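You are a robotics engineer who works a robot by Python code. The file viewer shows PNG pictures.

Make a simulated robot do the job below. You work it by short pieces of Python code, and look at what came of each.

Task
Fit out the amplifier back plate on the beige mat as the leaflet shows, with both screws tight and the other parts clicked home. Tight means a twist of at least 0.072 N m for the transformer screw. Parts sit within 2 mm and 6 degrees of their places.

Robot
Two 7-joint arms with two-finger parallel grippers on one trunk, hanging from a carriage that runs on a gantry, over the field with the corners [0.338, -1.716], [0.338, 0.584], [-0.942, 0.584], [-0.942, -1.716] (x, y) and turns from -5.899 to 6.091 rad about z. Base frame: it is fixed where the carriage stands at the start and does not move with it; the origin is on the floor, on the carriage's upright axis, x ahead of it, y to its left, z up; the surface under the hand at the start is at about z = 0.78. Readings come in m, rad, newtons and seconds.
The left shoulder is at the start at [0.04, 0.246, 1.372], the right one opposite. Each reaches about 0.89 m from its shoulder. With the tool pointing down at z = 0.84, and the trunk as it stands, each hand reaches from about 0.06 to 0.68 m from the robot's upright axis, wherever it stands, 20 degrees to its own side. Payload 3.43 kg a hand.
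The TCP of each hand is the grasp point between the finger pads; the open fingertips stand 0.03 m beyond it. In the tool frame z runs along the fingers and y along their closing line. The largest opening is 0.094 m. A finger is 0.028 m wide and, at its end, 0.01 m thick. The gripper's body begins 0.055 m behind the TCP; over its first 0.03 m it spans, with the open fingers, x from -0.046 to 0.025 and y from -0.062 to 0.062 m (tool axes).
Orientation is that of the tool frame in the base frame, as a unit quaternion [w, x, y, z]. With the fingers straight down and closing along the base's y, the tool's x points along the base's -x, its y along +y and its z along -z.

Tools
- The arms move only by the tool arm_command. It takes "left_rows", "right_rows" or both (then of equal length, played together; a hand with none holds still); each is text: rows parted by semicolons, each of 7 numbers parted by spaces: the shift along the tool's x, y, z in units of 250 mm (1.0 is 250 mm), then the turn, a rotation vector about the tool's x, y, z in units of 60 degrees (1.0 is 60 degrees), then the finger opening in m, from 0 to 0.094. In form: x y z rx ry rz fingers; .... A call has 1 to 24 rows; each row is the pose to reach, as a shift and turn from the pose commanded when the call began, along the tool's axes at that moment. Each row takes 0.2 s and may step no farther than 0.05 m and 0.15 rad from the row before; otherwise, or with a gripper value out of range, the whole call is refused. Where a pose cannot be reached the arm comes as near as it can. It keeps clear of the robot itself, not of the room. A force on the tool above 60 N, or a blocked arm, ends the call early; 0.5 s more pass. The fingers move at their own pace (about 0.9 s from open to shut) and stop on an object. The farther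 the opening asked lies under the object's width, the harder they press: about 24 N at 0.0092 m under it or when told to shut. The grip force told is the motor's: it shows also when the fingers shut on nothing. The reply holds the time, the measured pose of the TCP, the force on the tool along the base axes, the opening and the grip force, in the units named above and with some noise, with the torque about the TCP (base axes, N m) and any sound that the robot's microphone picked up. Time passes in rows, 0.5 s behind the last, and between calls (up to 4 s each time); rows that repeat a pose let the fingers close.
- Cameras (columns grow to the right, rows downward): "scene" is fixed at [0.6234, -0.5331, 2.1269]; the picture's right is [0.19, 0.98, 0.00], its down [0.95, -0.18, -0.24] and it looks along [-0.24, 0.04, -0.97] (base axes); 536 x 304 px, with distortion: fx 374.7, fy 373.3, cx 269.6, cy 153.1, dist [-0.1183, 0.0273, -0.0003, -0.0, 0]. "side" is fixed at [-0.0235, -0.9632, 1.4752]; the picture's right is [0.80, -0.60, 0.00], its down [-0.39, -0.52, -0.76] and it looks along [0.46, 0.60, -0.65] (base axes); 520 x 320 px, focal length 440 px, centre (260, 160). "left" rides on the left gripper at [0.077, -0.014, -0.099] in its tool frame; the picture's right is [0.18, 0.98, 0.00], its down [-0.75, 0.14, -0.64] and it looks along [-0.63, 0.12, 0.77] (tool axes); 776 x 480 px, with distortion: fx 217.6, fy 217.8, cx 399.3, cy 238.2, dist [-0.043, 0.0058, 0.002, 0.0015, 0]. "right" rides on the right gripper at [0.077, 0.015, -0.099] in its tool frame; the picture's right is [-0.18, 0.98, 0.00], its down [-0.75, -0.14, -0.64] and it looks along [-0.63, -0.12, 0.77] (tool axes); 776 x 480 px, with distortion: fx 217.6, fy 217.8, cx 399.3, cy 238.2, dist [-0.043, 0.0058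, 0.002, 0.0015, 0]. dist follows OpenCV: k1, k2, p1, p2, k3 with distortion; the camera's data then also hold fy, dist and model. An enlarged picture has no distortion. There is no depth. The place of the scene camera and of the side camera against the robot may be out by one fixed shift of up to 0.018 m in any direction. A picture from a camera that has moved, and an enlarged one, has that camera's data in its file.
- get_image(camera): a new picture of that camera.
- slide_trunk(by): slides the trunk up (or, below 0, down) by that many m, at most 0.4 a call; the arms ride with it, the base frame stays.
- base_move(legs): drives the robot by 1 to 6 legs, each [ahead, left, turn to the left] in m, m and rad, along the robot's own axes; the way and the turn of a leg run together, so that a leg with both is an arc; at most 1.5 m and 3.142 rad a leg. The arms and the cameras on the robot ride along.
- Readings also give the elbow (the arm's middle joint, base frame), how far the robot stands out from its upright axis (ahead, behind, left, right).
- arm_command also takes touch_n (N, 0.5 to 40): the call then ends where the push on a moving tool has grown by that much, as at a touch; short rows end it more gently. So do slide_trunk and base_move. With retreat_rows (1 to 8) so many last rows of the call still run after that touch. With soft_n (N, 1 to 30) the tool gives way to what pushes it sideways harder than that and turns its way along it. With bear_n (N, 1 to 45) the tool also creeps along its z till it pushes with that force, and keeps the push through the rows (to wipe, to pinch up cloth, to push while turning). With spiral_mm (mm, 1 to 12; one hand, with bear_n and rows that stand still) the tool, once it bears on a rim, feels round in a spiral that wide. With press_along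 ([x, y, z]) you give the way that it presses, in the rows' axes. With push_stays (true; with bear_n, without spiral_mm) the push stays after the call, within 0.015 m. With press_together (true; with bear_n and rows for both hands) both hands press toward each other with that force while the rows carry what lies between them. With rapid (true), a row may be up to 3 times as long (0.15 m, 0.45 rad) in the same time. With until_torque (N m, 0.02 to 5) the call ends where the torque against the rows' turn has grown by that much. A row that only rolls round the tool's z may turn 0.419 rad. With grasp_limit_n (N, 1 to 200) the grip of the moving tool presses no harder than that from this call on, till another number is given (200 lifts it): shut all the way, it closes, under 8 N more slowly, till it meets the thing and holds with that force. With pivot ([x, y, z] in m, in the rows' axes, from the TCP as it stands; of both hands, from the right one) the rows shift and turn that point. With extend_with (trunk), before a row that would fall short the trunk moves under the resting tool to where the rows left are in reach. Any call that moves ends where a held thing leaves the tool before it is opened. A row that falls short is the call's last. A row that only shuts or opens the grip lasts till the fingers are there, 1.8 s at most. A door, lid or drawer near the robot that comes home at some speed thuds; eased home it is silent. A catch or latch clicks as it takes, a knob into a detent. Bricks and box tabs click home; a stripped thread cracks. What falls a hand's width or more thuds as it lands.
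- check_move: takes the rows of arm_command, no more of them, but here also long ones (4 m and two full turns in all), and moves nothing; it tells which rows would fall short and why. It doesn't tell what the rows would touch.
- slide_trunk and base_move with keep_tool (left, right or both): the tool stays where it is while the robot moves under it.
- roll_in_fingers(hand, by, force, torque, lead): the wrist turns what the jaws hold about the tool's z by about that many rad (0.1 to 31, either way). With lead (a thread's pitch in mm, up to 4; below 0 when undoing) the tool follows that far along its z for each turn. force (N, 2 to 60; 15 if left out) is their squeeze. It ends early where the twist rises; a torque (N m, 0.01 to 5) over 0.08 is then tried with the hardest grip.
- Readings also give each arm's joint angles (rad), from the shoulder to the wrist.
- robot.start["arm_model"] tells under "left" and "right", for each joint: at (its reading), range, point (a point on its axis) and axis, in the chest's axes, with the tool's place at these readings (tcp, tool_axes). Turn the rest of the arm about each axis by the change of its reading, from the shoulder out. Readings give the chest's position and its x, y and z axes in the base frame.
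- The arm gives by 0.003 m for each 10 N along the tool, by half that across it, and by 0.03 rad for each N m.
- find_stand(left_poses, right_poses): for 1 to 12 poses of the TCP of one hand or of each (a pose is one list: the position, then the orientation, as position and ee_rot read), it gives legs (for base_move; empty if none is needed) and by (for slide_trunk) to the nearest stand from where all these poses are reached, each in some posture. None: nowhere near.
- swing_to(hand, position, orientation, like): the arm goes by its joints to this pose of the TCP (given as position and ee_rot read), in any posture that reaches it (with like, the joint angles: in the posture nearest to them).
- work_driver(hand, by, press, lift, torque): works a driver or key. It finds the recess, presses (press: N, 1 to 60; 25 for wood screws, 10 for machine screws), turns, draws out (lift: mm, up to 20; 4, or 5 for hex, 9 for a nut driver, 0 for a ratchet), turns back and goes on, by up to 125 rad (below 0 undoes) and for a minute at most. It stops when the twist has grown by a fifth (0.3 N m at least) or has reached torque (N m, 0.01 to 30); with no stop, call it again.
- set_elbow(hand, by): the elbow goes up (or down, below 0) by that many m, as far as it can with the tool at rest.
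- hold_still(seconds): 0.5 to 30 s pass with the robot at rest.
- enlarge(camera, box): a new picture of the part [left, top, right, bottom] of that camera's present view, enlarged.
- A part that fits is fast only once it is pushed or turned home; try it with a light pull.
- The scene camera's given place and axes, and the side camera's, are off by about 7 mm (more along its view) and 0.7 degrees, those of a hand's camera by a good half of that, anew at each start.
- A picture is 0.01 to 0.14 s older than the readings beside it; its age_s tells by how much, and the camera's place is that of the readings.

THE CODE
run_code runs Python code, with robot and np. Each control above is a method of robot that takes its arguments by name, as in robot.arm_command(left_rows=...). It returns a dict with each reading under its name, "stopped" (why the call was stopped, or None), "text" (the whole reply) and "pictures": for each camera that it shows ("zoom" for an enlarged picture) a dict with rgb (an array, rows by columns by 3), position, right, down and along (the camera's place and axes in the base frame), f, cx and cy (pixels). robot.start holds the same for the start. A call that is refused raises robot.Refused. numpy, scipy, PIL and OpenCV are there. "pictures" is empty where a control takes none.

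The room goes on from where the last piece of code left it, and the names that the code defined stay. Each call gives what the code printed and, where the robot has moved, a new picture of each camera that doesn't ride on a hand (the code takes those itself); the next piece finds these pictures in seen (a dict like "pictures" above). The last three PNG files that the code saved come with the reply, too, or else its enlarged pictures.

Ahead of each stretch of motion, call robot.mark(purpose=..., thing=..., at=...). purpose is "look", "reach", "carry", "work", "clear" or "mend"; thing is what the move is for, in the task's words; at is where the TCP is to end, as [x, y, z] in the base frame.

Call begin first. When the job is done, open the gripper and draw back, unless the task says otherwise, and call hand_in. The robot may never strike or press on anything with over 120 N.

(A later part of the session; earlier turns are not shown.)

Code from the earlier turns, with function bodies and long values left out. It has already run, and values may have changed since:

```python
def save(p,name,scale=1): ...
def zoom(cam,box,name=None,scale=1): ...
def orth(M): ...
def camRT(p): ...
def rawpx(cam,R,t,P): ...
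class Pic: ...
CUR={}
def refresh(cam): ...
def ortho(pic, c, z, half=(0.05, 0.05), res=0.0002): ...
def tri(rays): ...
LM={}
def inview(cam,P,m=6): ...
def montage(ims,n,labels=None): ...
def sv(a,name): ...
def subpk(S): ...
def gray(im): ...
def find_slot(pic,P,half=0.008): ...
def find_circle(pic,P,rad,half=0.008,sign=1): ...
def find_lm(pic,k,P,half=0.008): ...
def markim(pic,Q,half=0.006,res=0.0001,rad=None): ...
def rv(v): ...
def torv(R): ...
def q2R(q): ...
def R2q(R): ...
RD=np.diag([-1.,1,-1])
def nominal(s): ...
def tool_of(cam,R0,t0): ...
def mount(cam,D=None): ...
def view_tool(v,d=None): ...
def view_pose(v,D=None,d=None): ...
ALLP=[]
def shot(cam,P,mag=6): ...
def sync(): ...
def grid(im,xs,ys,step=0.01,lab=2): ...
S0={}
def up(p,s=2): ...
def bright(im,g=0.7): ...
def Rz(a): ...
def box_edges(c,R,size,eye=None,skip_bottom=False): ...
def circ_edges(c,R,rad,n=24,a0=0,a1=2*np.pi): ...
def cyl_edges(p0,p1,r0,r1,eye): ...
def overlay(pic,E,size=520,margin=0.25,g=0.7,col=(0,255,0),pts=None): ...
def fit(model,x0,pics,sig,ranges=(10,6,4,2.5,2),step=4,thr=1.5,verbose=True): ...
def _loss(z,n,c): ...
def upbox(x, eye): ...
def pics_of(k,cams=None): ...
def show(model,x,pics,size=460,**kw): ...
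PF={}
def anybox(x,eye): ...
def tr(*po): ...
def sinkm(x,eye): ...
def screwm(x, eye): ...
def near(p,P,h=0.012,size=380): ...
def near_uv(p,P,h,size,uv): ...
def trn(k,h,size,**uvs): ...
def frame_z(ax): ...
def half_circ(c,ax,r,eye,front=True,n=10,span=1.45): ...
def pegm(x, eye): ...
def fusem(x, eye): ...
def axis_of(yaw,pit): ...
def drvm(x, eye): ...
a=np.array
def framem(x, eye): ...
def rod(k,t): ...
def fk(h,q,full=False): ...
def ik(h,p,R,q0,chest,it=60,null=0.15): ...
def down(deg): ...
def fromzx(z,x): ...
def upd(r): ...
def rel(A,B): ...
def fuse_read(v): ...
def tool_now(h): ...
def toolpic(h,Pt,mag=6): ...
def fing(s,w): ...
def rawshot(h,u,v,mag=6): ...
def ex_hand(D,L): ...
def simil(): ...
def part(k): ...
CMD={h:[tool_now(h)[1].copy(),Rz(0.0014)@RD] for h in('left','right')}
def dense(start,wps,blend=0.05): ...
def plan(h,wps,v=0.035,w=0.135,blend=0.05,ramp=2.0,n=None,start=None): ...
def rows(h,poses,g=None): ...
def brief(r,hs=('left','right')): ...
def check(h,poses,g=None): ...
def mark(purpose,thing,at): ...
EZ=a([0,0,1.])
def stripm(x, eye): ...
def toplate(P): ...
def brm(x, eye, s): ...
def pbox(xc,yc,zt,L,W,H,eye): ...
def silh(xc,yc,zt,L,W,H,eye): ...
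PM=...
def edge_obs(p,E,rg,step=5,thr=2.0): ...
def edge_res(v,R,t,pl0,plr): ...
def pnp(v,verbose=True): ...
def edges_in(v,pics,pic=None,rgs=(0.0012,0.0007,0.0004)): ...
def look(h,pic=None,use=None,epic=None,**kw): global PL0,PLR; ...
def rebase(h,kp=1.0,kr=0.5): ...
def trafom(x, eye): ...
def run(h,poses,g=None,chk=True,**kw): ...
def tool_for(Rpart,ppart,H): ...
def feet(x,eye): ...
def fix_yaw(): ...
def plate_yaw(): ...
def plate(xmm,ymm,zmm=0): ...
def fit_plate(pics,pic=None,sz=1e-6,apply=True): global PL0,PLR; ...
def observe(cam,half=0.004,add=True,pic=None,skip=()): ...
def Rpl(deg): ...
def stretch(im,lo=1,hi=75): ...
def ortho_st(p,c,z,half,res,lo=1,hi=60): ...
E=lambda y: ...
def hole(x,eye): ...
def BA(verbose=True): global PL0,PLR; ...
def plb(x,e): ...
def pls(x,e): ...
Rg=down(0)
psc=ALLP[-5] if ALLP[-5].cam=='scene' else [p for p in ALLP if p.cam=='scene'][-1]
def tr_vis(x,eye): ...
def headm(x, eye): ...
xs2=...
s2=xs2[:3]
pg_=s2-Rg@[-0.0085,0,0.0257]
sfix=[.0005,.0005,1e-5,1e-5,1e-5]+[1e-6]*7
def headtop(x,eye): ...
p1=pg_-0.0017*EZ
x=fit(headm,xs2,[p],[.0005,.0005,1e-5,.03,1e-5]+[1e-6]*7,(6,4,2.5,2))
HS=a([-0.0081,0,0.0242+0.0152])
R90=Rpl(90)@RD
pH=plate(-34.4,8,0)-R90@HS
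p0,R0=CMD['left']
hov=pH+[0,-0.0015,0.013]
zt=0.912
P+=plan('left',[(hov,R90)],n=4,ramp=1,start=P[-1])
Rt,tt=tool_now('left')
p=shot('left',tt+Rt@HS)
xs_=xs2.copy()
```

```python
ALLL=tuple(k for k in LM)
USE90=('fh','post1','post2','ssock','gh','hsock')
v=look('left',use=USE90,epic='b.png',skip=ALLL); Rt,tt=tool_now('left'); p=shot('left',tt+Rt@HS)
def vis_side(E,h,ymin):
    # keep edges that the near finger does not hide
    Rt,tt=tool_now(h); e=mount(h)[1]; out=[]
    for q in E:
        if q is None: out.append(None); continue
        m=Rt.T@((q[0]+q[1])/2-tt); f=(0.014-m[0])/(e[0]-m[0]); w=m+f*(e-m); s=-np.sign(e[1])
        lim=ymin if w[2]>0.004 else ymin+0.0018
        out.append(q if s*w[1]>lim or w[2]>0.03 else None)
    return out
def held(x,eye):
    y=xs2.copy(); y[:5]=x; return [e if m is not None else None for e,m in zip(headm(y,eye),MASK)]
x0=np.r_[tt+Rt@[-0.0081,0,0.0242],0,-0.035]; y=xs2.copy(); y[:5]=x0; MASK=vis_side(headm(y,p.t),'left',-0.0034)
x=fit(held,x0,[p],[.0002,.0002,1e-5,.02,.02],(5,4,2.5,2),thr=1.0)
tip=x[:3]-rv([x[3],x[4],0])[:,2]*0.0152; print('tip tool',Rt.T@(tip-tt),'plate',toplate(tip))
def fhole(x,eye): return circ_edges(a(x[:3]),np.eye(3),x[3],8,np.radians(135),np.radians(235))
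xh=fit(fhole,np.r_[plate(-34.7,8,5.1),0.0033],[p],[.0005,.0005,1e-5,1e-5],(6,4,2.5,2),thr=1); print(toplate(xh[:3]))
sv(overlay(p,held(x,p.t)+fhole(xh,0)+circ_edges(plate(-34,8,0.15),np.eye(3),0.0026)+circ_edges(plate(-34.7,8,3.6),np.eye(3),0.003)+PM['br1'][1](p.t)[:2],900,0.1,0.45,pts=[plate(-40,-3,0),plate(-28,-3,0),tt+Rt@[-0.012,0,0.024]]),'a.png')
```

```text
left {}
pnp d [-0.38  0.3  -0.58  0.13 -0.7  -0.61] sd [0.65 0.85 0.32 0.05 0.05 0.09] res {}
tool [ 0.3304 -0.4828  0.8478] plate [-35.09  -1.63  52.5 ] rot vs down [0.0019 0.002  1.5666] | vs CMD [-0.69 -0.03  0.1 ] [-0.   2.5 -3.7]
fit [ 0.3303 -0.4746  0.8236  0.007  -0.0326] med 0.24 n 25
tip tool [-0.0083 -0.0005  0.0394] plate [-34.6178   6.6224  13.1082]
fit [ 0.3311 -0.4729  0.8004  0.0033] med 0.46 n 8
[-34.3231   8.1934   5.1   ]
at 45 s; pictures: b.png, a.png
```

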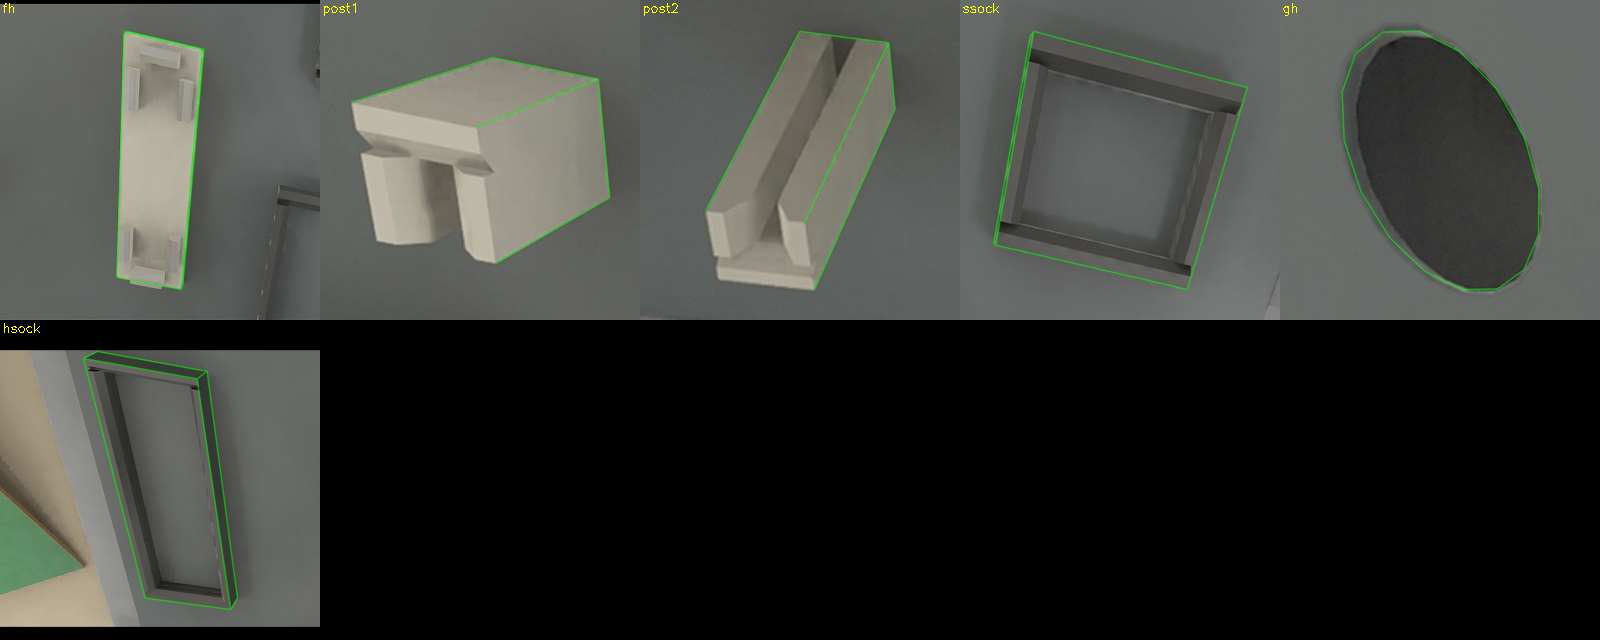

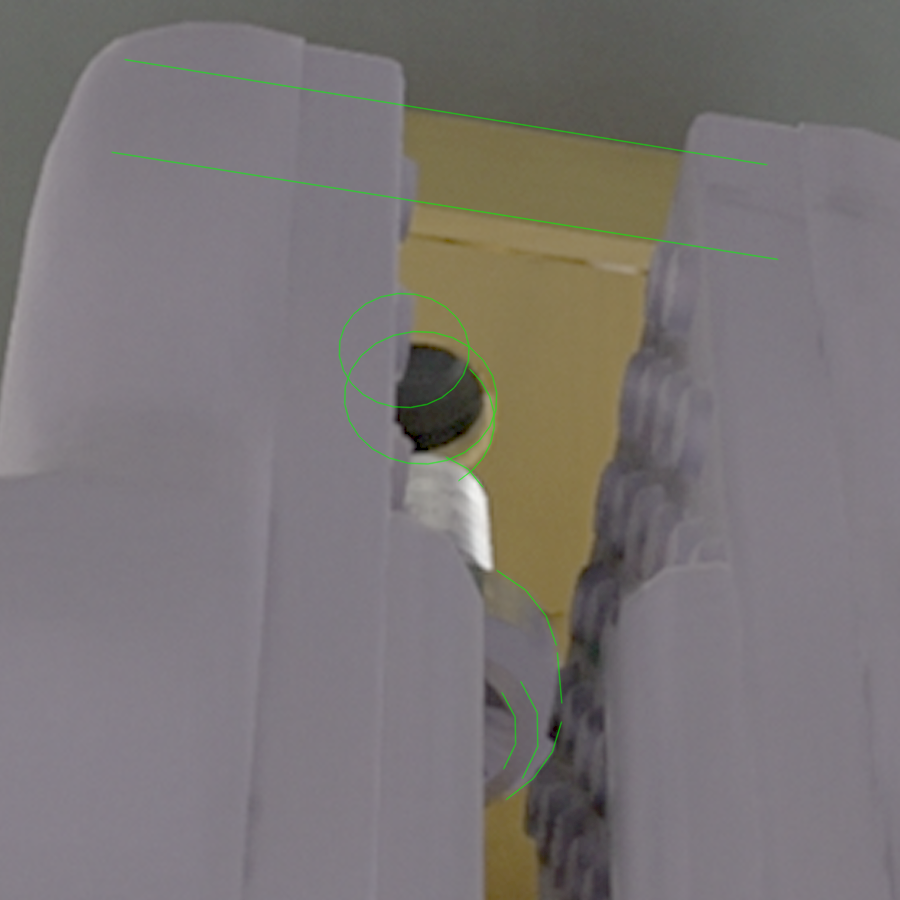

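```python
HS=a([-0.0082,-0.0005,0.0394])
def nudge(h,d,n=3,g=None,still=0,**kw):
    P=plan(h,[(CMD[h][0]+a(d)/1000,CMD[h][1])],n=n,ramp=1); P+=[P[-1]]*still; return run(h,P,g,**kw)
def tipnow(h,H): 
    Rt,tt=tool_now(h); return toplate(tt+Rt@H)
r=nudge('left',[0.0,1.5,-6.0],n=4)
v=look('left',use=USE90,skip=ALLL); print(tipnow('left',HS))
Rt,tt=tool_now('left'); p=shot('left',tt+Rt@HS); sv(near(p,tt+Rt@HS,0.014,500),'a.png')
```

```text
stopped: None | time: 46.1 | left_position: [0.332, -0.4801, 0.8427] | left_ee_rot: [-0.001, -0.705, 0.709, 0.001] | left_wrist_force: [-0.6, 0.3, 0.4] | left_wrist_torque: [-0.03, -0.01, -0.02] | left_grip_width: 0.0079 | left_grip_force: 16.8 | left_joint angles: [0.058, 0.024, -0.822, 1.625, 0.667, -1.67, 1.721] | left_elbow: [0.0609, -0.2616, 1.0345] | left joints allow a turn about the tool's z of: [4.712, -1.745] | chest position: [-0.0201, -0.4924, 1.3716]
left {}
pnp d [-0.09  0.19 -0.23  0.14  0.24 -0.05] sd [0.63 0.84 0.29 0.04 0.04 0.09] res {}
tool [ 0.332  -0.4797  0.8417] plate [-33.49   1.4   46.4 ] rot vs down [0.0007 0.0023 1.5665] | vs CMD [0.91 1.5  0.  ] [-1.1  1.9 -3.9]
[-33.031    9.5523   6.994 ]
at 46 s; pictures: scene, side, a.png
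```

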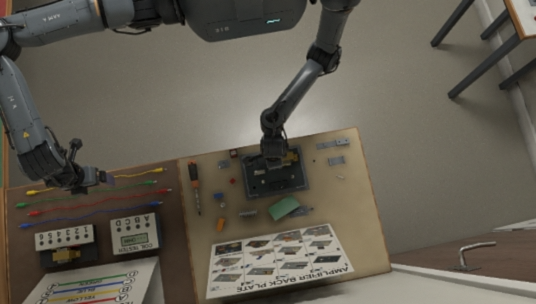

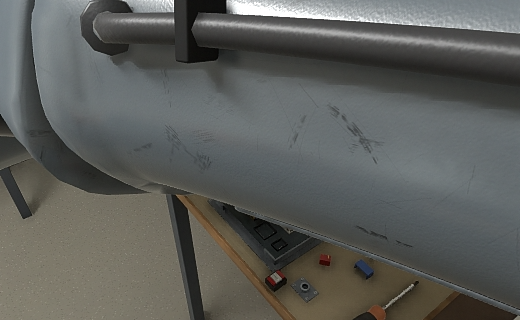

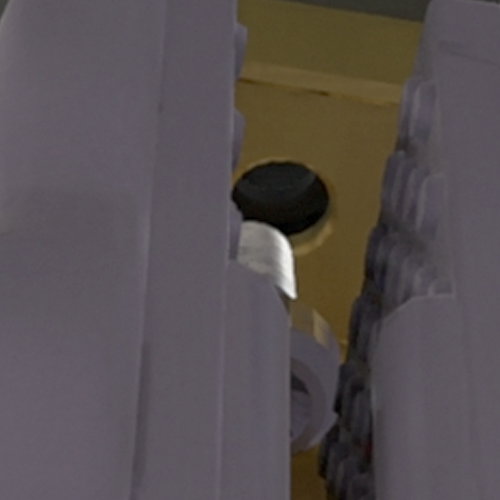

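```python
r=nudge('left',[-0.8,-1.05,-0.5],n=3,still=1)
v=look('left',use=USE90,skip=ALLL); print(tipnow('left',HS))
Rt,tt=tool_now('left'); p=shot('left',tt+Rt@HS); sv(near(p,tt+Rt@HS,0.014,500),'a.png')
```

```text
stopped: None | time: 47.0 | left_position: [0.3286, -0.4813, 0.8429] | left_ee_rot: [-0.001, -0.705, 0.709, 0.001] | left_wrist_force: [-0.4, 0.2, 0.1] | left_wrist_torque: [-0.05, 0.0, 0.01] | left_grip_width: 0.0079 | left_grip_force: 16.8 | left_joint angles: [0.058, 0.023, -0.829, 1.623, 0.668, -1.669, 1.724] | left_elbow: [0.0603, -0.2599, 1.0314] | left joints allow a turn about the tool's z of: [4.712, -1.745] | chest position: [-0.02, -0.4924, 1.3716]
left {}
pnp d [-0.06  0.18 -0.06  0.86 -1.04 -0.67] sd [0.63 0.84 0.32 0.04 0.04 0.09] res {}
tool [ 0.3303 -0.4821  0.8409] plate [-35.14  -1.    45.58] rot vs down [0.0026 0.0031 1.5664] | vs CMD [ 0.06  0.16 -0.32] [-0.3  3.6 -3.9]
[-34.7455   7.1914   6.1752]
at 47 s; pictures: scene, side, a.png
```

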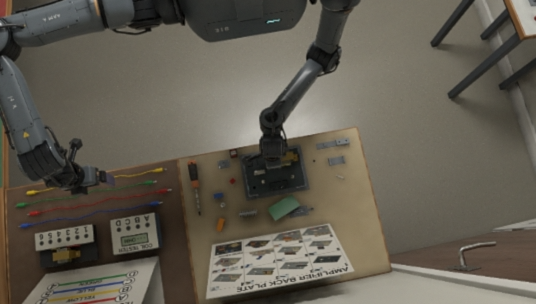

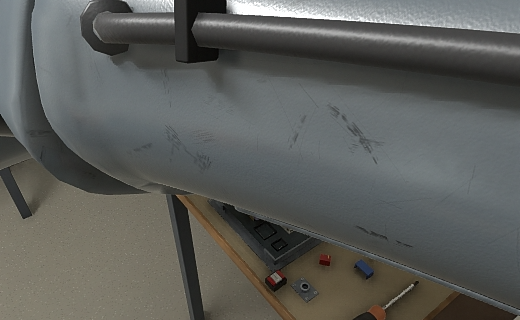

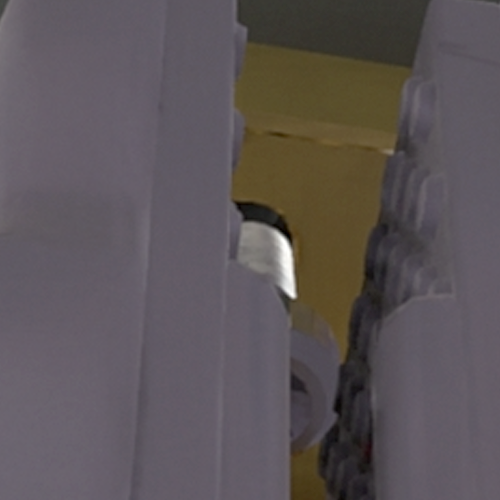

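```python
p0,R0=CMD['left']
P=plan('left',[(p0+a([-0.15,-0.25,-1.0])/1000,R0,0),(p0+a([-0.15,-0.25,-7.3])/1000,R0)],n=9,ramp=1); P+=[P[-1]]
r=run('left',P,touch_n=2.5)
v=look('left',use=USE90,skip=ALLL); print(tipnow('left',HS))
Rt,tt=tool_now('left'); p=shot('left',tt+Rt@HS); sv(near(p,tt+Rt@HS,0.014,500),'a.png')
```

```text
stopped: None | time: 49.2 | left_position: [0.3305, -0.4809, 0.8358] | left_ee_rot: [-0.001, -0.706, 0.708, 0.0] | left_wrist_force: [0.7, 0.7, -0.7] | left_wrist_torque: [0.02, -0.06, 0.01] | left_grip_width: 0.0079 | left_grip_force: 17.0 | left_joint angles: [0.049, 0.012, -0.815, 1.602, 0.665, -1.644, 1.716] | left_elbow: [0.0581, -0.2639, 1.0353] | left joints allow a turn about the tool's z of: [6.283, -1.92] | chest position: [-0.0199, -0.4924, 1.3716]
left {}
pnp d [-0.57  0.49 -1.11  0.17 -0.93 -1.1 ] sd [0.64 0.87 0.32 0.04 0.04 0.09] res {}
tool [ 0.3306 -0.4817  0.8341] plate [-34.88  -0.56  38.79] rot vs down [0.0026 0.0016 1.5656] | vs CMD [0.47 0.84 0.19] [ 0.6  2.6 -4.7]
[-34.4441   7.6588  -0.6047]
at 49 s; pictures: scene, side, a.png
```

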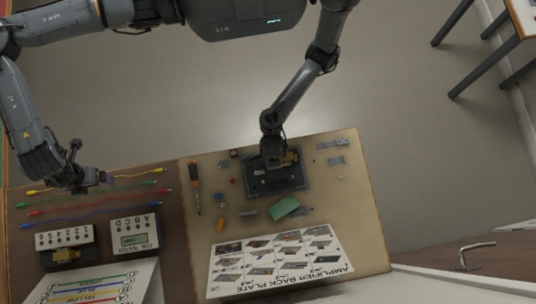

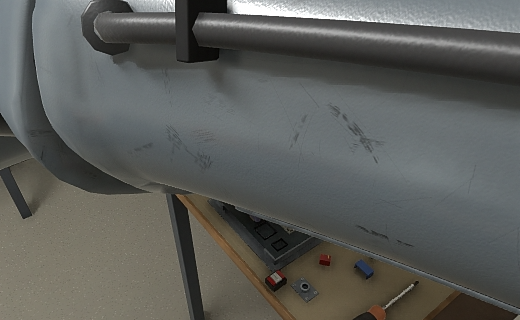

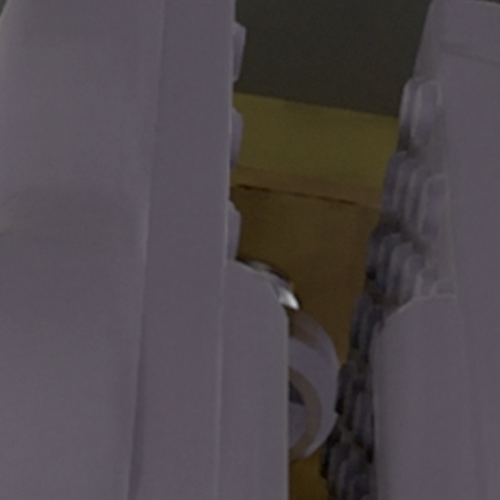

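```python
mark('clear','first transformer screw',CMD['left'][0])
r=run('left',[tuple(CMD['left'])],0.018)
v=look('left',use=USE90,skip=ALLL); Rt,tt=tool_now('left'); pS1=p=shot('left',plate(-34,8,12))
y=xs2.copy(); y[:3]=plate(-34,8,14.6)
x=fit(headtop,y,[p],[.0005,1e-5,.002,.02,.02]+[1e-6]*7,(12,8,4,2.5,2)); print(toplate(x[:3]))
sv(overlay(p,headm(x,p.t),600,0.7,0.5),'a.png')
```

```text
stopped: None | time: 50.1 | left_position: [0.3298, -0.482, 0.8344] | left_ee_rot: [0.0, 0.708, -0.706, 0.0] | left_wrist_force: [0.0, -0.1, -0.2] | left_mean force: [0.52, -0.08, -0.06] | left_wrist_torque: [-0.01, 0.01, 0.0] | left_grip_width: 0.0181 | left_grip_force: 0.2 | left_joint angles: [0.049, 0.014, -0.817, 1.604, 0.668, -1.642, 1.719] | left_elbow: [0.0574, -0.2605, 1.0331] | left joints allow a turn about the tool's z of: [6.283, -1.92] | chest position: [-0.0201, -0.4925, 1.3716]
left {}
pnp d [ 0.15  0.26 -1.86 -0.03 -0.16  0.07] sd [0.61 0.84 0.31 0.04 0.04 0.08] res {}
tool [ 0.3299 -0.4816  0.8339] plate [-35.54  -0.47  38.59] rot vs down [0.0001 0.0005 1.5716] | vs CMD [-0.19  0.93 -0.01] [-0.3  0.4  1.2]
fit [ 0.3315 -0.4731  0.8078  0.0041  0.0018  0.0045  0.0011  0.0043  0.0024  0.0144  0.0029  0.0037] med 0.25 n 67
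[-33.9809   7.9999  12.4467]
at 50 s; pictures: scene, side, a.png
```

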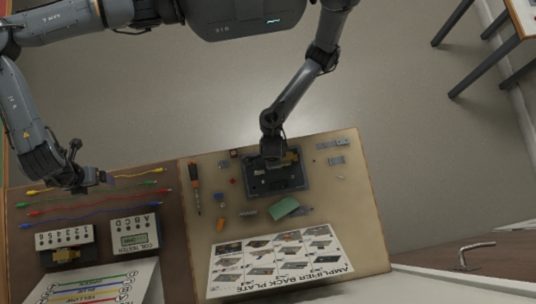

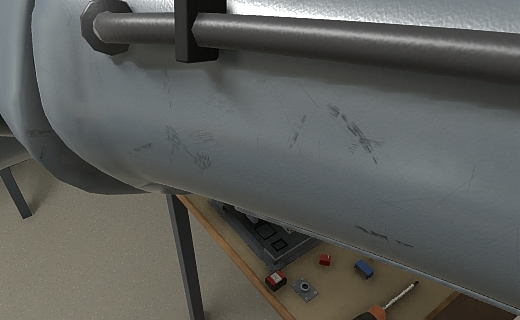

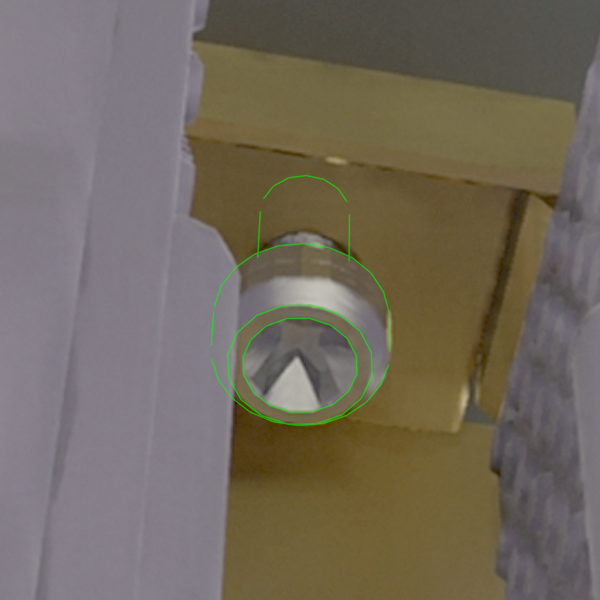

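```python
y=xs2.copy(); y[:2]=PF['scr1'][:2]
xs1=fit(headm,y,[S0['scr1',c] for c in('left2','side','right','scene')],[.0005,.0005,.0001]+[1e-6]*9,(5,4,2.5,2)); s1=xs1[:3]
Rg=R90; pg_=s1-Rg@[0.0083,0,0.0247]; print(pg_)
p0,R0=CMD['left']; CMD['left'][0]=p0=p0+[0.0003,0.0007,0]
mark('reach','second transformer screw',pg_)
P=plan('left',[(a([p0[0],p0[1]-0.005,0.900]),R0,0.014),(a([pg_[0],pg_[1],0.900]),Rg,0.035),(pg_+0.02*EZ,Rg)],v=0.03,ramp=2.5)
P+=plan('left',[(pg_+0.0075*EZ,Rg)],n=5,ramp=2,start=P[-1]); print(len(P))
print([np.round(toplate(p-0.03*EZ)).tolist() for p,R in P])
r=run('left',P,0.018)
v=look('left',pic='c.png'); Rt,tt=tool_now('left'); p=shot('left',s1)
x=fit(headm,xs1,[p],sfix,(6,4,2.5,2)); print(Rt.T@(x[:3]-tt))
sv(overlay(p,headm(x,p.t),500,0.9),'a.png'); sv(CUR['left']['rgb'],'b.png')
```

```text
fit [ 0.3535 -0.3295  0.7946  0.      0.      0.0045  0.0011  0.0043  0.0024  0.0144  0.0029  0.0037] med 0.25 n 363
[ 0.3535 -0.3212  0.8193]
17
[[-35.0, -1.0, 14.0], [-35.0, -2.0, 32.0], [-35.0, -5.0, 59.0], [-32.0, 14.0, 75.0], [-28.0, 42.0, 75.0], [-24.0, 71.0, 75.0], [-20.0, 100.0, 75.0], [-16.0, 129.0, 75.0], [-13.0, 154.0, 64.0], [-12.0, 160.0, 37.0], [-12.0, 160.0, 20.0], [-12.0, 160.0, 14.0], [-12.0, 160.0, 13.0], [-12.0, 160.0, 10.0], [-12.0, 160.0, 6.0], [-12.0, 160.0, 3.0], [-12.0, 160.0, 2.0]]
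stopped: None | time: 53.8 | left_position: [0.3519, -0.3212, 0.8265] | left_ee_rot: [0.0, 0.708, -0.706, 0.0] | left_wrist_force: [0.3, 0.1, 0.7] | left_wrist_torque: [0.01, -0.03, 0.0] | left_grip_width: 0.0181 | left_grip_force: 0.2 | left_joint angles: [-0.094, 0.077, -0.4, 1.73, 0.689, -1.625, 1.288] | left_elbow: [0.016, -0.2344, 1.032] | left joints allow a turn about the tool's z of: [5.76, -2.269] | chest position: [-0.0201, -0.4924, 1.3716]
left {'F2': [-0.77, 1.04], 'F3': [-1.55, 1.08]}
pnp d [-0.11 -0.19 -0.22  1.   -0.5   0.2 ] sd [0.9  0.89 0.44 0.08 0.05 0.09] res {'F2': 0.1, 'F3': 0.1}
tool [ 0.3527 -0.321   0.8263] plate [-12.78 160.11  30.95] rot vs down [ 0.0009 -0.0015  1.5722] | vs CMD [-0.73  0.16 -0.58] [ 1.6 -0.4  1.9]
fit [ 0.3534 -0.3295  0.7946  0.      0.      0.0045  0.0011  0.0043  0.0024  0.0144  0.0029  0.0037] med 0.25 n 130
[ 0.0085 -0.0007  0.0316]
at 54 s; pictures: scene, side, c.png, a.png, b.png
```

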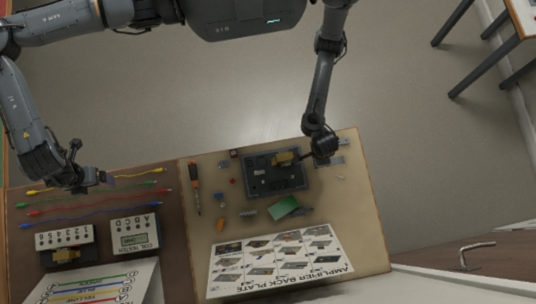

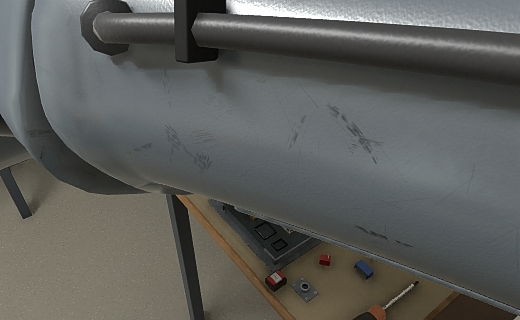

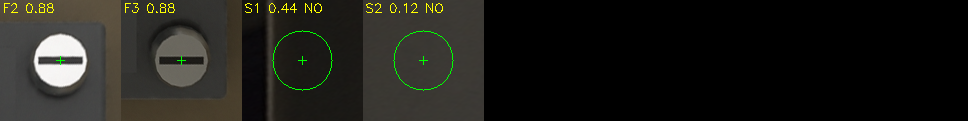

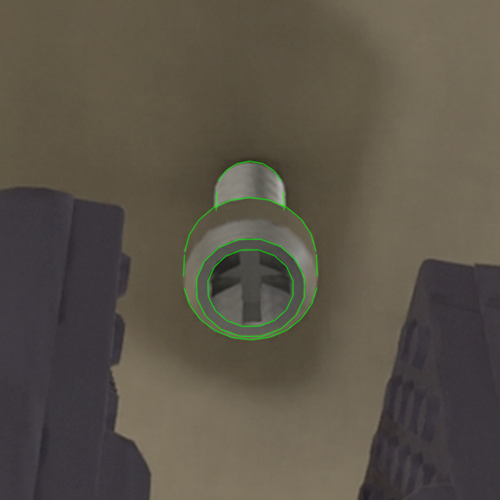

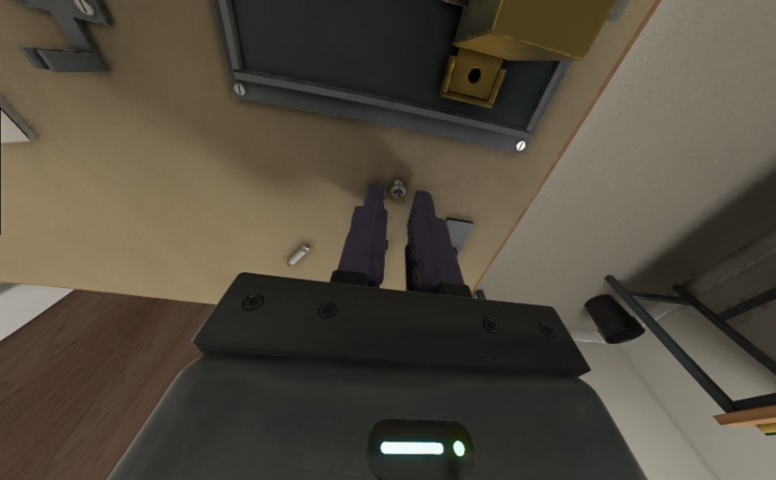

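```python
ph2=shot('left',plate(-34,84,4)); fit_plate({'br2':shot('left',plate(-34,88,4),5)})
xf=fit(lambda x,e:circ_edges(a(x[:3]),np.eye(3),x[3],20),np.r_[plate(-34.3,84,4.5),0.0028],[ph2],[.0005,.0005,1e-5,.0003],(8,5,3,2),thr=1); print('foot hole',toplate(xf[:3]))
im1=overlay(ph2,circ_edges(xf[:3],np.eye(3),xf[3],20)+circ_edges(plate(-34,84,0.15),np.eye(3),0.0026)+PM['br2'][1](ph2.t),600,0.1,0.4)
r=nudge('left',[0.3,0,-7.2],n=5,g=0.0135)
v=look('left'); Rt,tt=tool_now('left'); p=shot('left',s1)
x=fit(headm,xs1,[p],sfix,(6,4,2.5,2)); print(Rt.T@(x[:3]-tt))
sv(montage([im1,overlay(p,headm(x,p.t),600,0.9)],2),'a.png')
```

```text
plate moved by [-0.16 -0.05  0.96 -0.  ]
PD [-0.57 -0.01  0.34]
fit [ 0.3312 -0.3974  0.7998  0.0027] med 0.37 n 50
foot hole [-34.019   83.8366   4.5   ]
stopped: None | time: 55.5 | left_position: [0.3514, -0.3215, 0.8193] | left_ee_rot: [0.0, 0.708, -0.706, -0.001] | left_wrist_force: [0.4, 0.6, 0.0] | left_wrist_torque: [0.02, 0.0, 0.01] | left_grip_width: 0.0129 | left_grip_force: 0.1 | left_joint angles: [-0.098, 0.061, -0.386, 1.709, 0.684, -1.604, 1.276] | left_elbow: [0.0165, -0.2355, 1.0302] | left joints allow a turn about the tool's z of: [5.934, -2.269] | chest position: [-0.0201, -0.4924, 1.3716]
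left {'F2': [0.18, 0.65], 'F3': [-1.0, 0.57]}
pnp d [-0.08 -0.29  0.4   0.89 -0.02  0.43] sd [0.9  0.9  0.44 0.08 0.05 0.08] res {'F2': 0.1, 'F3': 0.2}
tool [ 0.3528 -0.3207  0.8192] plate [-12.39 160.46  23.92] rot vs down [0.0006 0.001  1.5727] | vs CMD [-0.96  0.46 -0.41] [-0.2  1.   2.4]
fit [ 0.3535 -0.3295  0.7946  0.      0.      0.0045  0.0011  0.0043  0.0024  0.0144  0.0029  0.0037] med 0.27 n 144
[ 0.0088 -0.0007  0.0246]
at 56 s; pictures: scene, side, a.png
```

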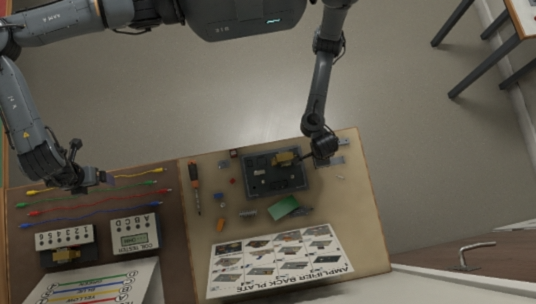

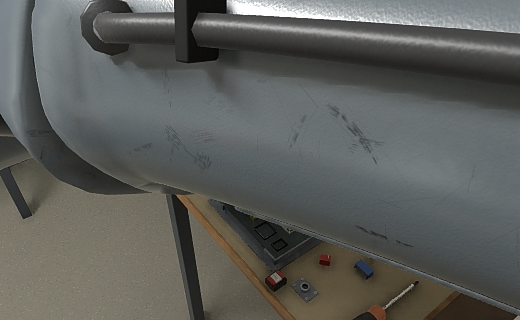

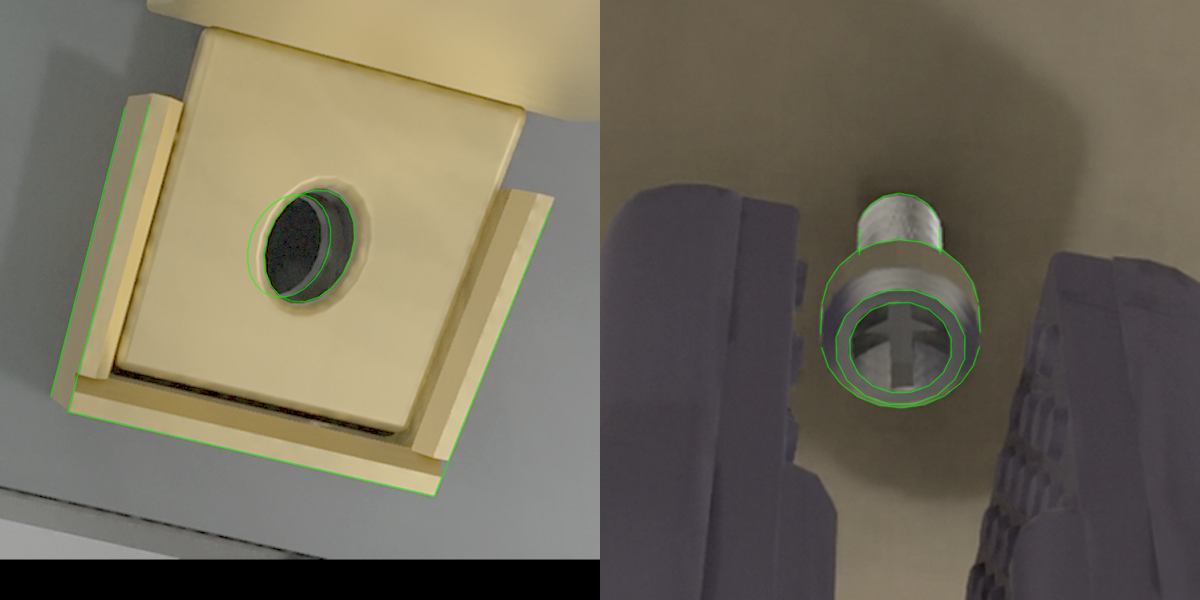

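```python
p1=CMD['left'][0]+[0.0003,0,0]
r=run('left',[(p1,Rg)]*2,[0.0135,0.0],grasp_limit_n=7)
v=look('left'); Rt,tt=tool_now('left'); p=shot('left',s1)
x0=np.r_[tt+Rt@((Rt.T@(s1-tt))*[1,0,1]),0,0]; y=xs2.copy(); y[:5]=x0; MASK=vis_side(headm(y,p.t),'left',-0.0034)
x=fit(held,x0,[p],[.0003,.0003,1e-5,.02,.03],(6,4,2.5,2),thr=1.0)
tip=x[:3]-rv([x[3],x[4],0])[:,2]*0.0152; HTOP=Rt.T@(x[:3]-tt); HS=Rt.T@(tip-tt); print(HTOP,HS)
sv(overlay(p,held(x,p.t),600,0.6),'a.png')
```

```text
stopped: None | time: 56.4 | left_position: [0.3542, -0.322, 0.8194] | left_ee_rot: [0.0, 0.708, -0.706, 0.0] | left_wrist_force: [0.1, -0.4, 0.3] | left_wrist_torque: [0.0, -0.01, 0.01] | left_grip_width: 0.0084 | left_grip_force: 9.5 | left_joint angles: [-0.094, 0.059, -0.386, 1.705, 0.684, -1.604, 1.276] | left_elbow: [0.0145, -0.2365, 1.0307] | left joints allow a turn about the tool's z of: [5.934, -2.269] | chest position: [-0.02, -0.4924, 1.3716]
left {'F2': [0.02, 1.3], 'F3': [0.9, 1.36]}
pnp d [ 0.04  0.17 -0.25 -0.39 -0.25 -0.43] sd [0.9  0.88 0.44 0.08 0.05 0.08] res {'F2': 0.0, 'F3': 0.2}
tool [ 0.3538 -0.3213  0.8192] plate [-11.35 159.89  23.91] rot vs down [-0.     -0.0003  1.5725] | vs CMD [-0.22 -0.12 -0.43] [ 0.2 -0.2  2.2]
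fit [ 0.354  -0.3286  0.7946  0.0047  0.0174] med 0.24 n 110
[ 0.0073 -0.0001  0.0246] [0.0072 0.0001 0.0398]
at 56 s; pictures: scene, side, a.png
```

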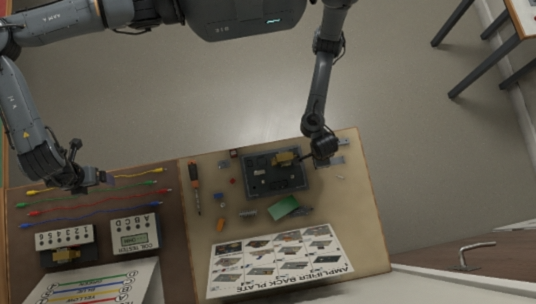

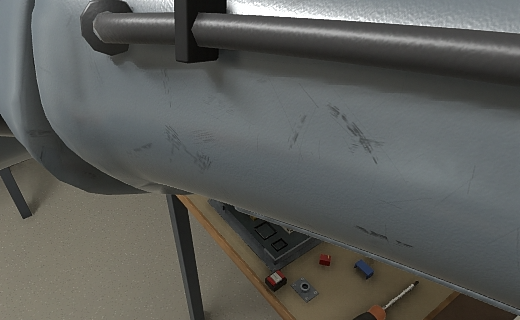

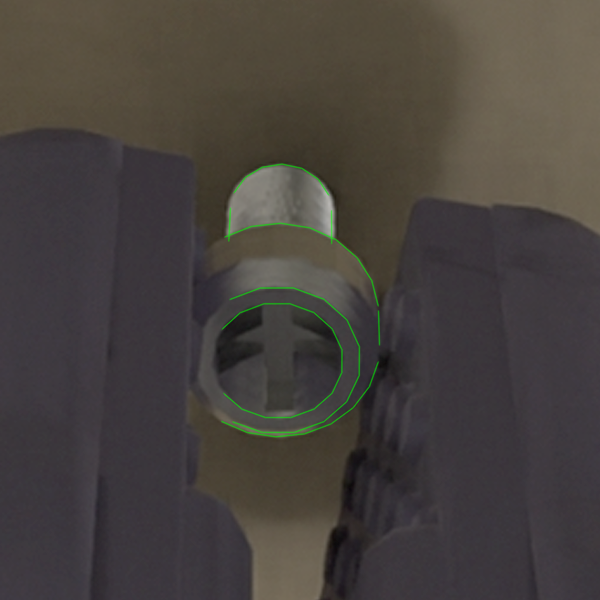

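```python
pgr=p
prev=[q for q in ALLP if q.cam=='left' and q.view is not v and abs(q.proj(s1)[0][0]-388)<30 and abs(q.proj(s1)[0][1]-240)<30][-2:]
for q in prev+[pgr]:
    Rq,tq=view_tool(q.view); y=xs1.copy()
    if q is pgr: y[:3]=x[:3]
    for mdl in(lambda y,e:[k if m is not None else None for k,m in zip(headm(y,e),MASK)],lambda y,e:[k if m is not None else None for k,m in zip(headm(y,e),[None]*12+MASK[12:28]+[None]*(len(MASK)-44)+MASK[-16:])]):
        z=fit(mdl,y,[q],[.003,.003,.003,.02,.02]+[1e-6]*7,(3,2.5,2,2),step=2,thr=1,verbose=False); print(Rq.T@(z[:3]-tq),z[2],z[3:5])
sv(montage([near(q,s1-0.005*EZ,0.011,520) for q in prev+[pgr]],3),'a.png')
```

```text
[ 0.0086 -0.0007  0.0314] 0.7948186851209955 [0.0038 0.0032]
[ 0.0087 -0.0007  0.0312] 0.7950088700213253 [ 0.0125 -0.0083]
[ 0.0089 -0.0007  0.0244] 0.7948287994786137 [ 0.0031 -0.0004]
[ 0.009  -0.0008  0.0241] 0.7951028249296525 [ 0.0119 -0.0043]
[ 0.0075 -0.0002  0.0241] 0.795090770083321 [0.006  0.0176]
[ 0.0077 -0.0003  0.0238] 0.7953846750054486 [0.0069 0.0043]
at 56 s; pictures: a.png
```

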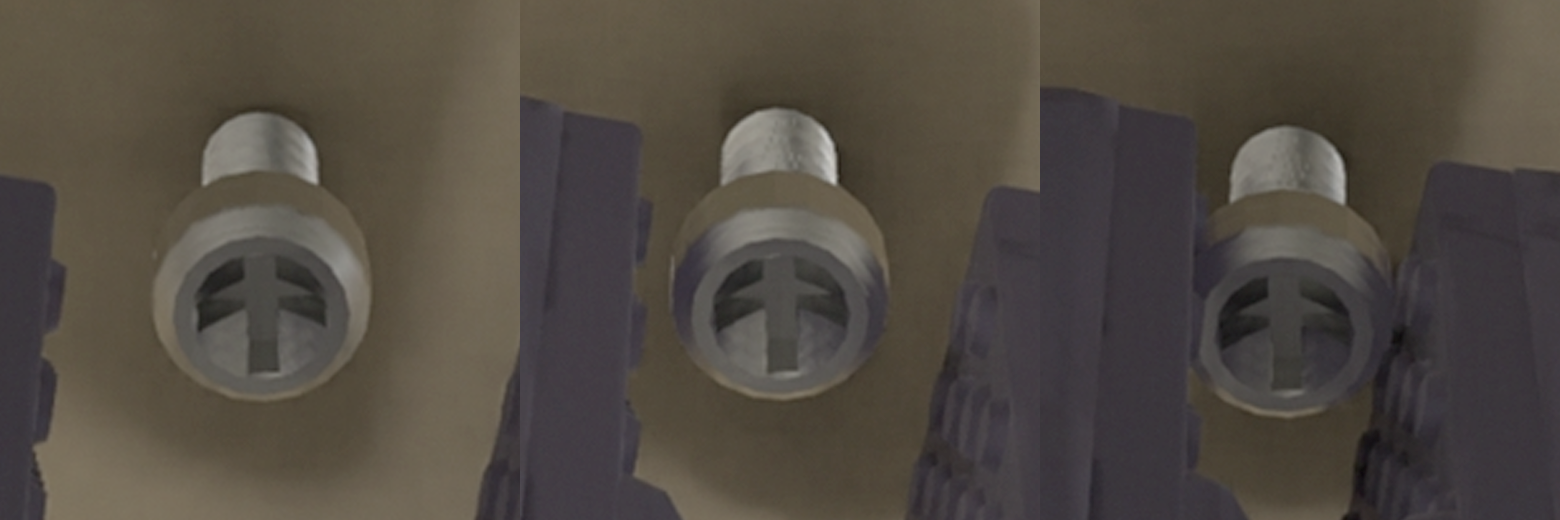

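```python
HS=a([0.00735,0.00005,0.0396]); HTOP=a([0.0074,-0.00015,0.0244])
R2=rv([-0.021,0,0])@Rpl(90)@RD
pH=plate(-34.1,83.95,0)-R2@HS
mark('carry','second transformer screw',pH)
CMD['left'][0]+=[-0.0003,0.0002,0]
p0,R0=CMD['left']
P=plan('left',[(a([p0[0],p0[1],pH[2]+0.028]),R0,0.02),(pH+[0,0.003,0.028],R2,0.012),(pH+[0,0.0005,0.014],R2)],v=0.02,ramp=2.5)
P+=plan('left',[(pH+0.007*EZ,R2)],n=5,ramp=1.5,start=P[-1]); print(len(P))
print([np.round(toplate(p+R@HS)).tolist() for p,R in P])
r=run('left',P,0.0,grasp_limit_n=18)
USE2=('post2','hsock','br1')
v=look('left',use=USE2,epic='c.png'); print(tipnow('left',HS)); sv(CUR['left']['rgb'],'b.png')
```

```text
14
[[-11.0, 153.0, -12.0], [-11.0, 153.0, -1.0], [-12.0, 152.0, 16.0], [-16.0, 140.0, 27.0], [-22.0, 123.0, 28.0], [-28.0, 106.0, 28.0], [-33.0, 90.0, 26.0], [-34.0, 85.0, 18.0], [-34.0, 84.0, 14.0], [-34.0, 84.0, 13.0], [-34.0, 84.0, 12.0], [-34.0, 84.0, 10.0], [-34.0, 84.0, 8.0], [-34.0, 84.0, 7.0]]
stopped: None | time: 59.5 | left_position: [0.3303, -0.3906, 0.843] | left_ee_rot: [0.008, 0.708, -0.706, 0.007] | left_wrist_force: [-1.2, 0.4, -0.8] | left_wrist_torque: [0.02, 0.02, 0.03] | left_grip_width: 0.008 | left_grip_force: 18.0 | left_joint angles: [-0.066, 0.108, -0.623, 1.775, 0.733, -1.672, 1.471] | left_elbow: [0.019, -0.2277, 1.0306] | left joints allow a turn about the tool's z of: [5.061, -1.92] | chest position: [-0.0201, -0.4925, 1.3716]
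left {'F2': [-0.17, -0.07], 'P1': [-1.66, 0.64], 'P2': [-1.79, 0.68]}
pnp d [ 0.73  0.63 -1.68  0.31 -0.    0.27] sd [0.82 0.43 0.24 0.04 0.05 0.08] res {'F2': 1.2, 'P1': 0.2, 'P2': 0.3}
tool [ 0.3303 -0.3897  0.8424] plate [-34.9   91.46  47.08] rot vs down [-0.0157  0.0168  1.5722] | vs CMD [-0.85 -0.67  0.64] [0.3 0.7 1. ]
[-34.9668  83.2902   7.6421]
at 60 s; pictures: scene, side, c.png, b.png
```

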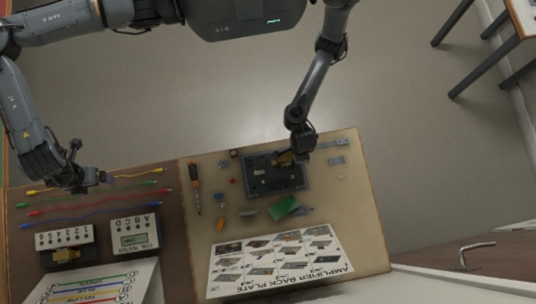

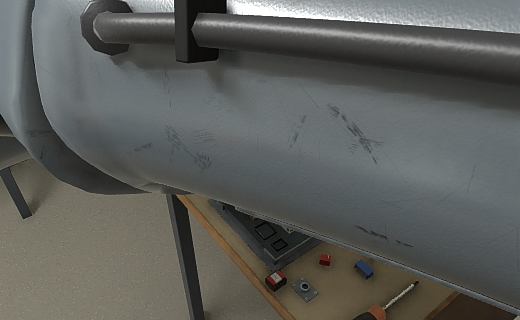

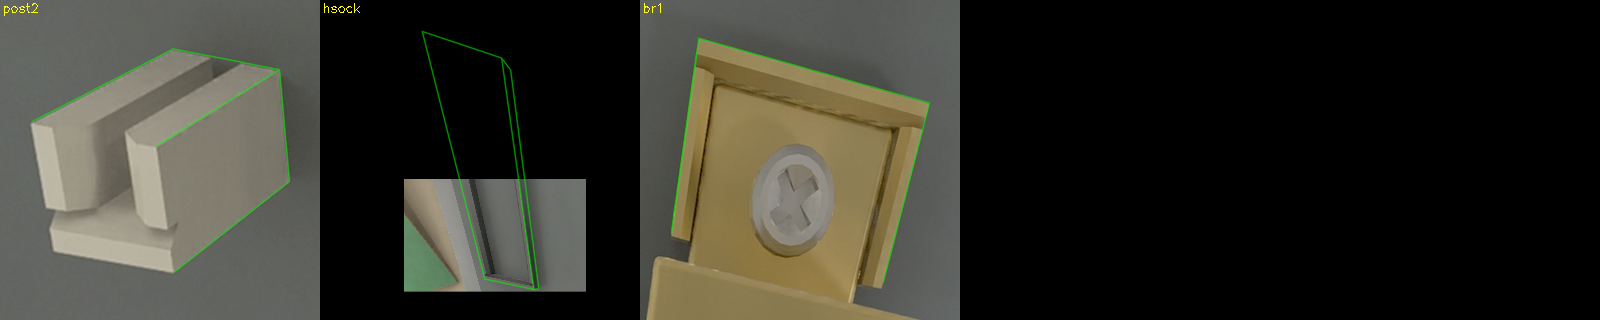

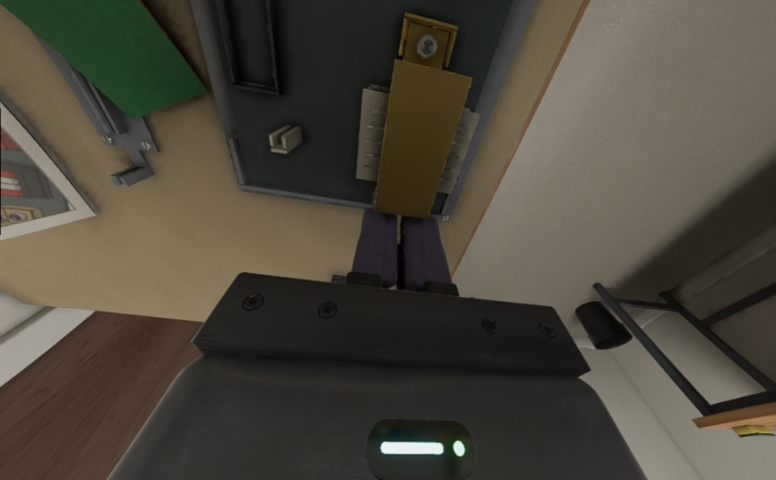

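```python
S0['H1scr']=v['epics']['br1']
p0,R0=CMD['left']
P=plan('left',[(p0+a([0.25,0.15,-1.2])/1000,R0,0),(p0+a([0.25,0.15,-8.0])/1000,R0)],n=10,ramp=1); P+=[P[-1]]
r=run('left',P,touch_n=2.5)
v=look('left',use=USE2,epic='c.png'); print(tipnow('left',HS))
```

```text
stopped: None | time: 61.9 | left_position: [0.3306, -0.3896, 0.8347] | left_ee_rot: [0.008, 0.708, -0.706, 0.007] | left_wrist_force: [0.8, 0.1, 0.5] | left_wrist_torque: [0.03, 0.0, 0.02] | left_grip_width: 0.008 | left_grip_force: 17.5 | left_joint angles: [-0.073, 0.089, -0.602, 1.749, 0.728, -1.644, 1.454] | left_elbow: [0.0172, -0.2344, 1.0323] | left joints allow a turn about the tool's z of: [5.934, -2.094] | chest position: [-0.02, -0.4924, 1.3716]
left {'F2': [-0.48, -0.2], 'P1': [-0.97, 0.25], 'P2': [-1.06, 0.29]}
pnp d [ 1.12 -0.36 -1.61  0.67 -0.17 -0.  ] sd [0.9  0.41 0.25 0.04 0.05 0.08] res {'F2': 2.3, 'P1': 0.6, 'P2': 0.5}
tool [ 0.3315 -0.3897  0.8343] plate [-33.76  91.52  39.02] rot vs down [-0.0164  0.0175  1.5728] | vs CMD [ 0.04 -0.76  0.58] [-0.6  0.7  1.6]
[-33.8213  83.3203  -0.4125]
at 62 s; pictures: scene, side, c.png
```

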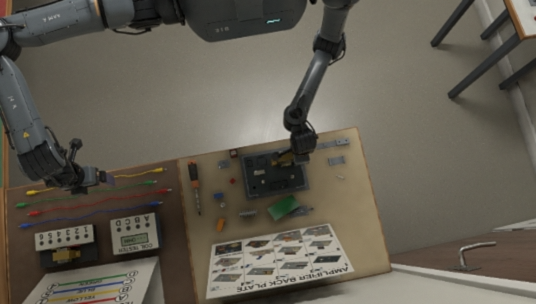

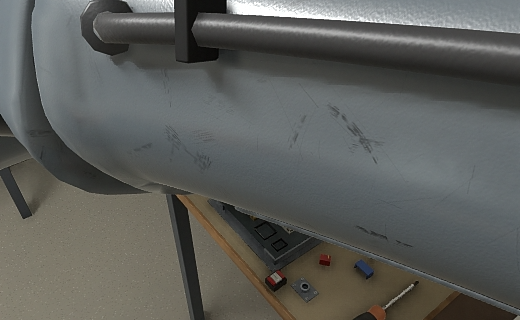

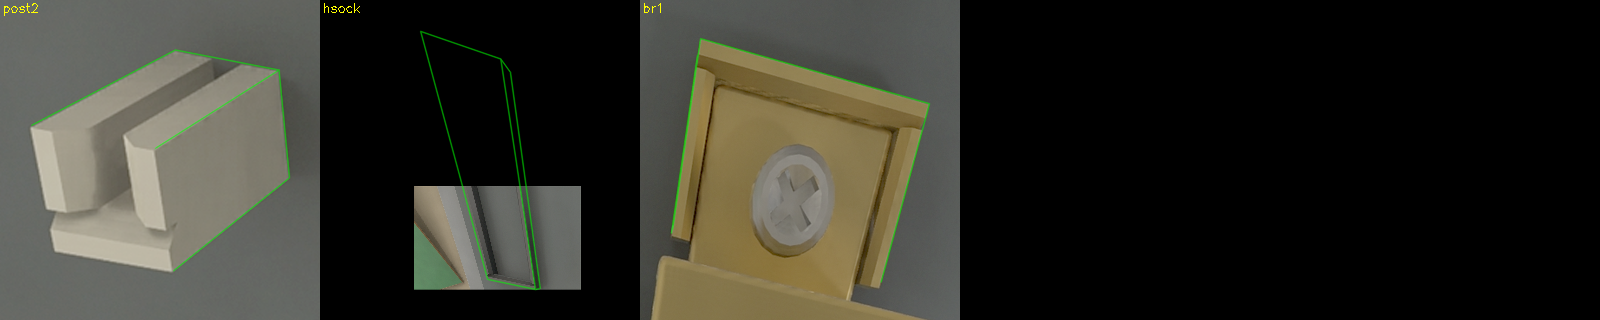

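```python
park=a([0.39,-0.175,0.935]); Rpark=down(-5)
mark('clear','second transformer screw',park)
p0,R0=CMD['left']
P=plan('left',[(p0+[0,0.006,0.035],R0,0.015),(park,Rpark)],v=0.035,ramp=2.5); print(len(P),check('left',P,0.03))
r=run('left',[(p0,R0)],0.018)
r=run('left',P,[0.018]*3+[0.03]*(len(P)-3))
v=look('left'); sv(CUR['left']['rgb'],'b.png')
pS2=p=shot('left',plate(-34,84,12)); observe('scene'); psc=shot('scene',plate(-34,46,20))
y=xs2.copy(); y[:3]=plate(-34,84,12.45)
sv(montage([overlay(p,headm(y,p.t)+PM['br2'][1](p.t),608,0.2,0.5),bright(up(psc))],2),'a.png')
```

```text
16 left hand would fall short: row 13, 14, 15, 16 (row 13: the arm would meet the robot's body; short by 0.018 m and 0.14 rad; another posture of the arm reaches the last pose; with extend_with the robot looks for a place from which the rows are in reach)
stopped: None | time: 62.7 | left_position: [0.3312, -0.3893, 0.8347] | left_ee_rot: [0.007, 0.708, -0.706, 0.007] | left_wrist_force: [-0.8, 0.2, 0.0] | left_mean force: [0.04, -0.25, 0.0] | left_wrist_torque: [0.01, -0.02, -0.01] | left_grip_width: 0.018 | left_grip_force: 0.1 | left_joint angles: [-0.077, 0.091, -0.604, 1.752, 0.728, -1.644, 1.454] | left_elbow: [0.0178, -0.2322, 1.0319] | left joints allow a turn about the tool's z of: [5.934, -2.094] | chest position: [-0.0201, -0.4924, 1.3716]
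Traceback (most recent call last):
  File "code73", line 7, in <module>
    r=run('left',P,[0.018]*3+[0.03]*(len(P)-3))
  File "code43", line 6, in run
    r=_run(h,poses,g,chk,**kw); RUNS.append(dict(h=h,start=st,poses=poses,q0=q0,q1=a(r[h+'_joint angles']),r=LOG[-1],kw=kw)); return r
  File "code30", line 53, in run
    if 'short' in t: raise RuntimeError(t)
                     ^^^^^^^^^^^^^^^^^^^^^
RuntimeError: left hand would fall short: row 13, 14, 15, 16 (row 13: the arm would meet the robot's body; short by 0.018 m and 0.14 rad; another posture of the arm reaches the last pose; with extend_with the robot looks for a place from which the rows are in reach)
at 63 s; pictures: scene, side
```

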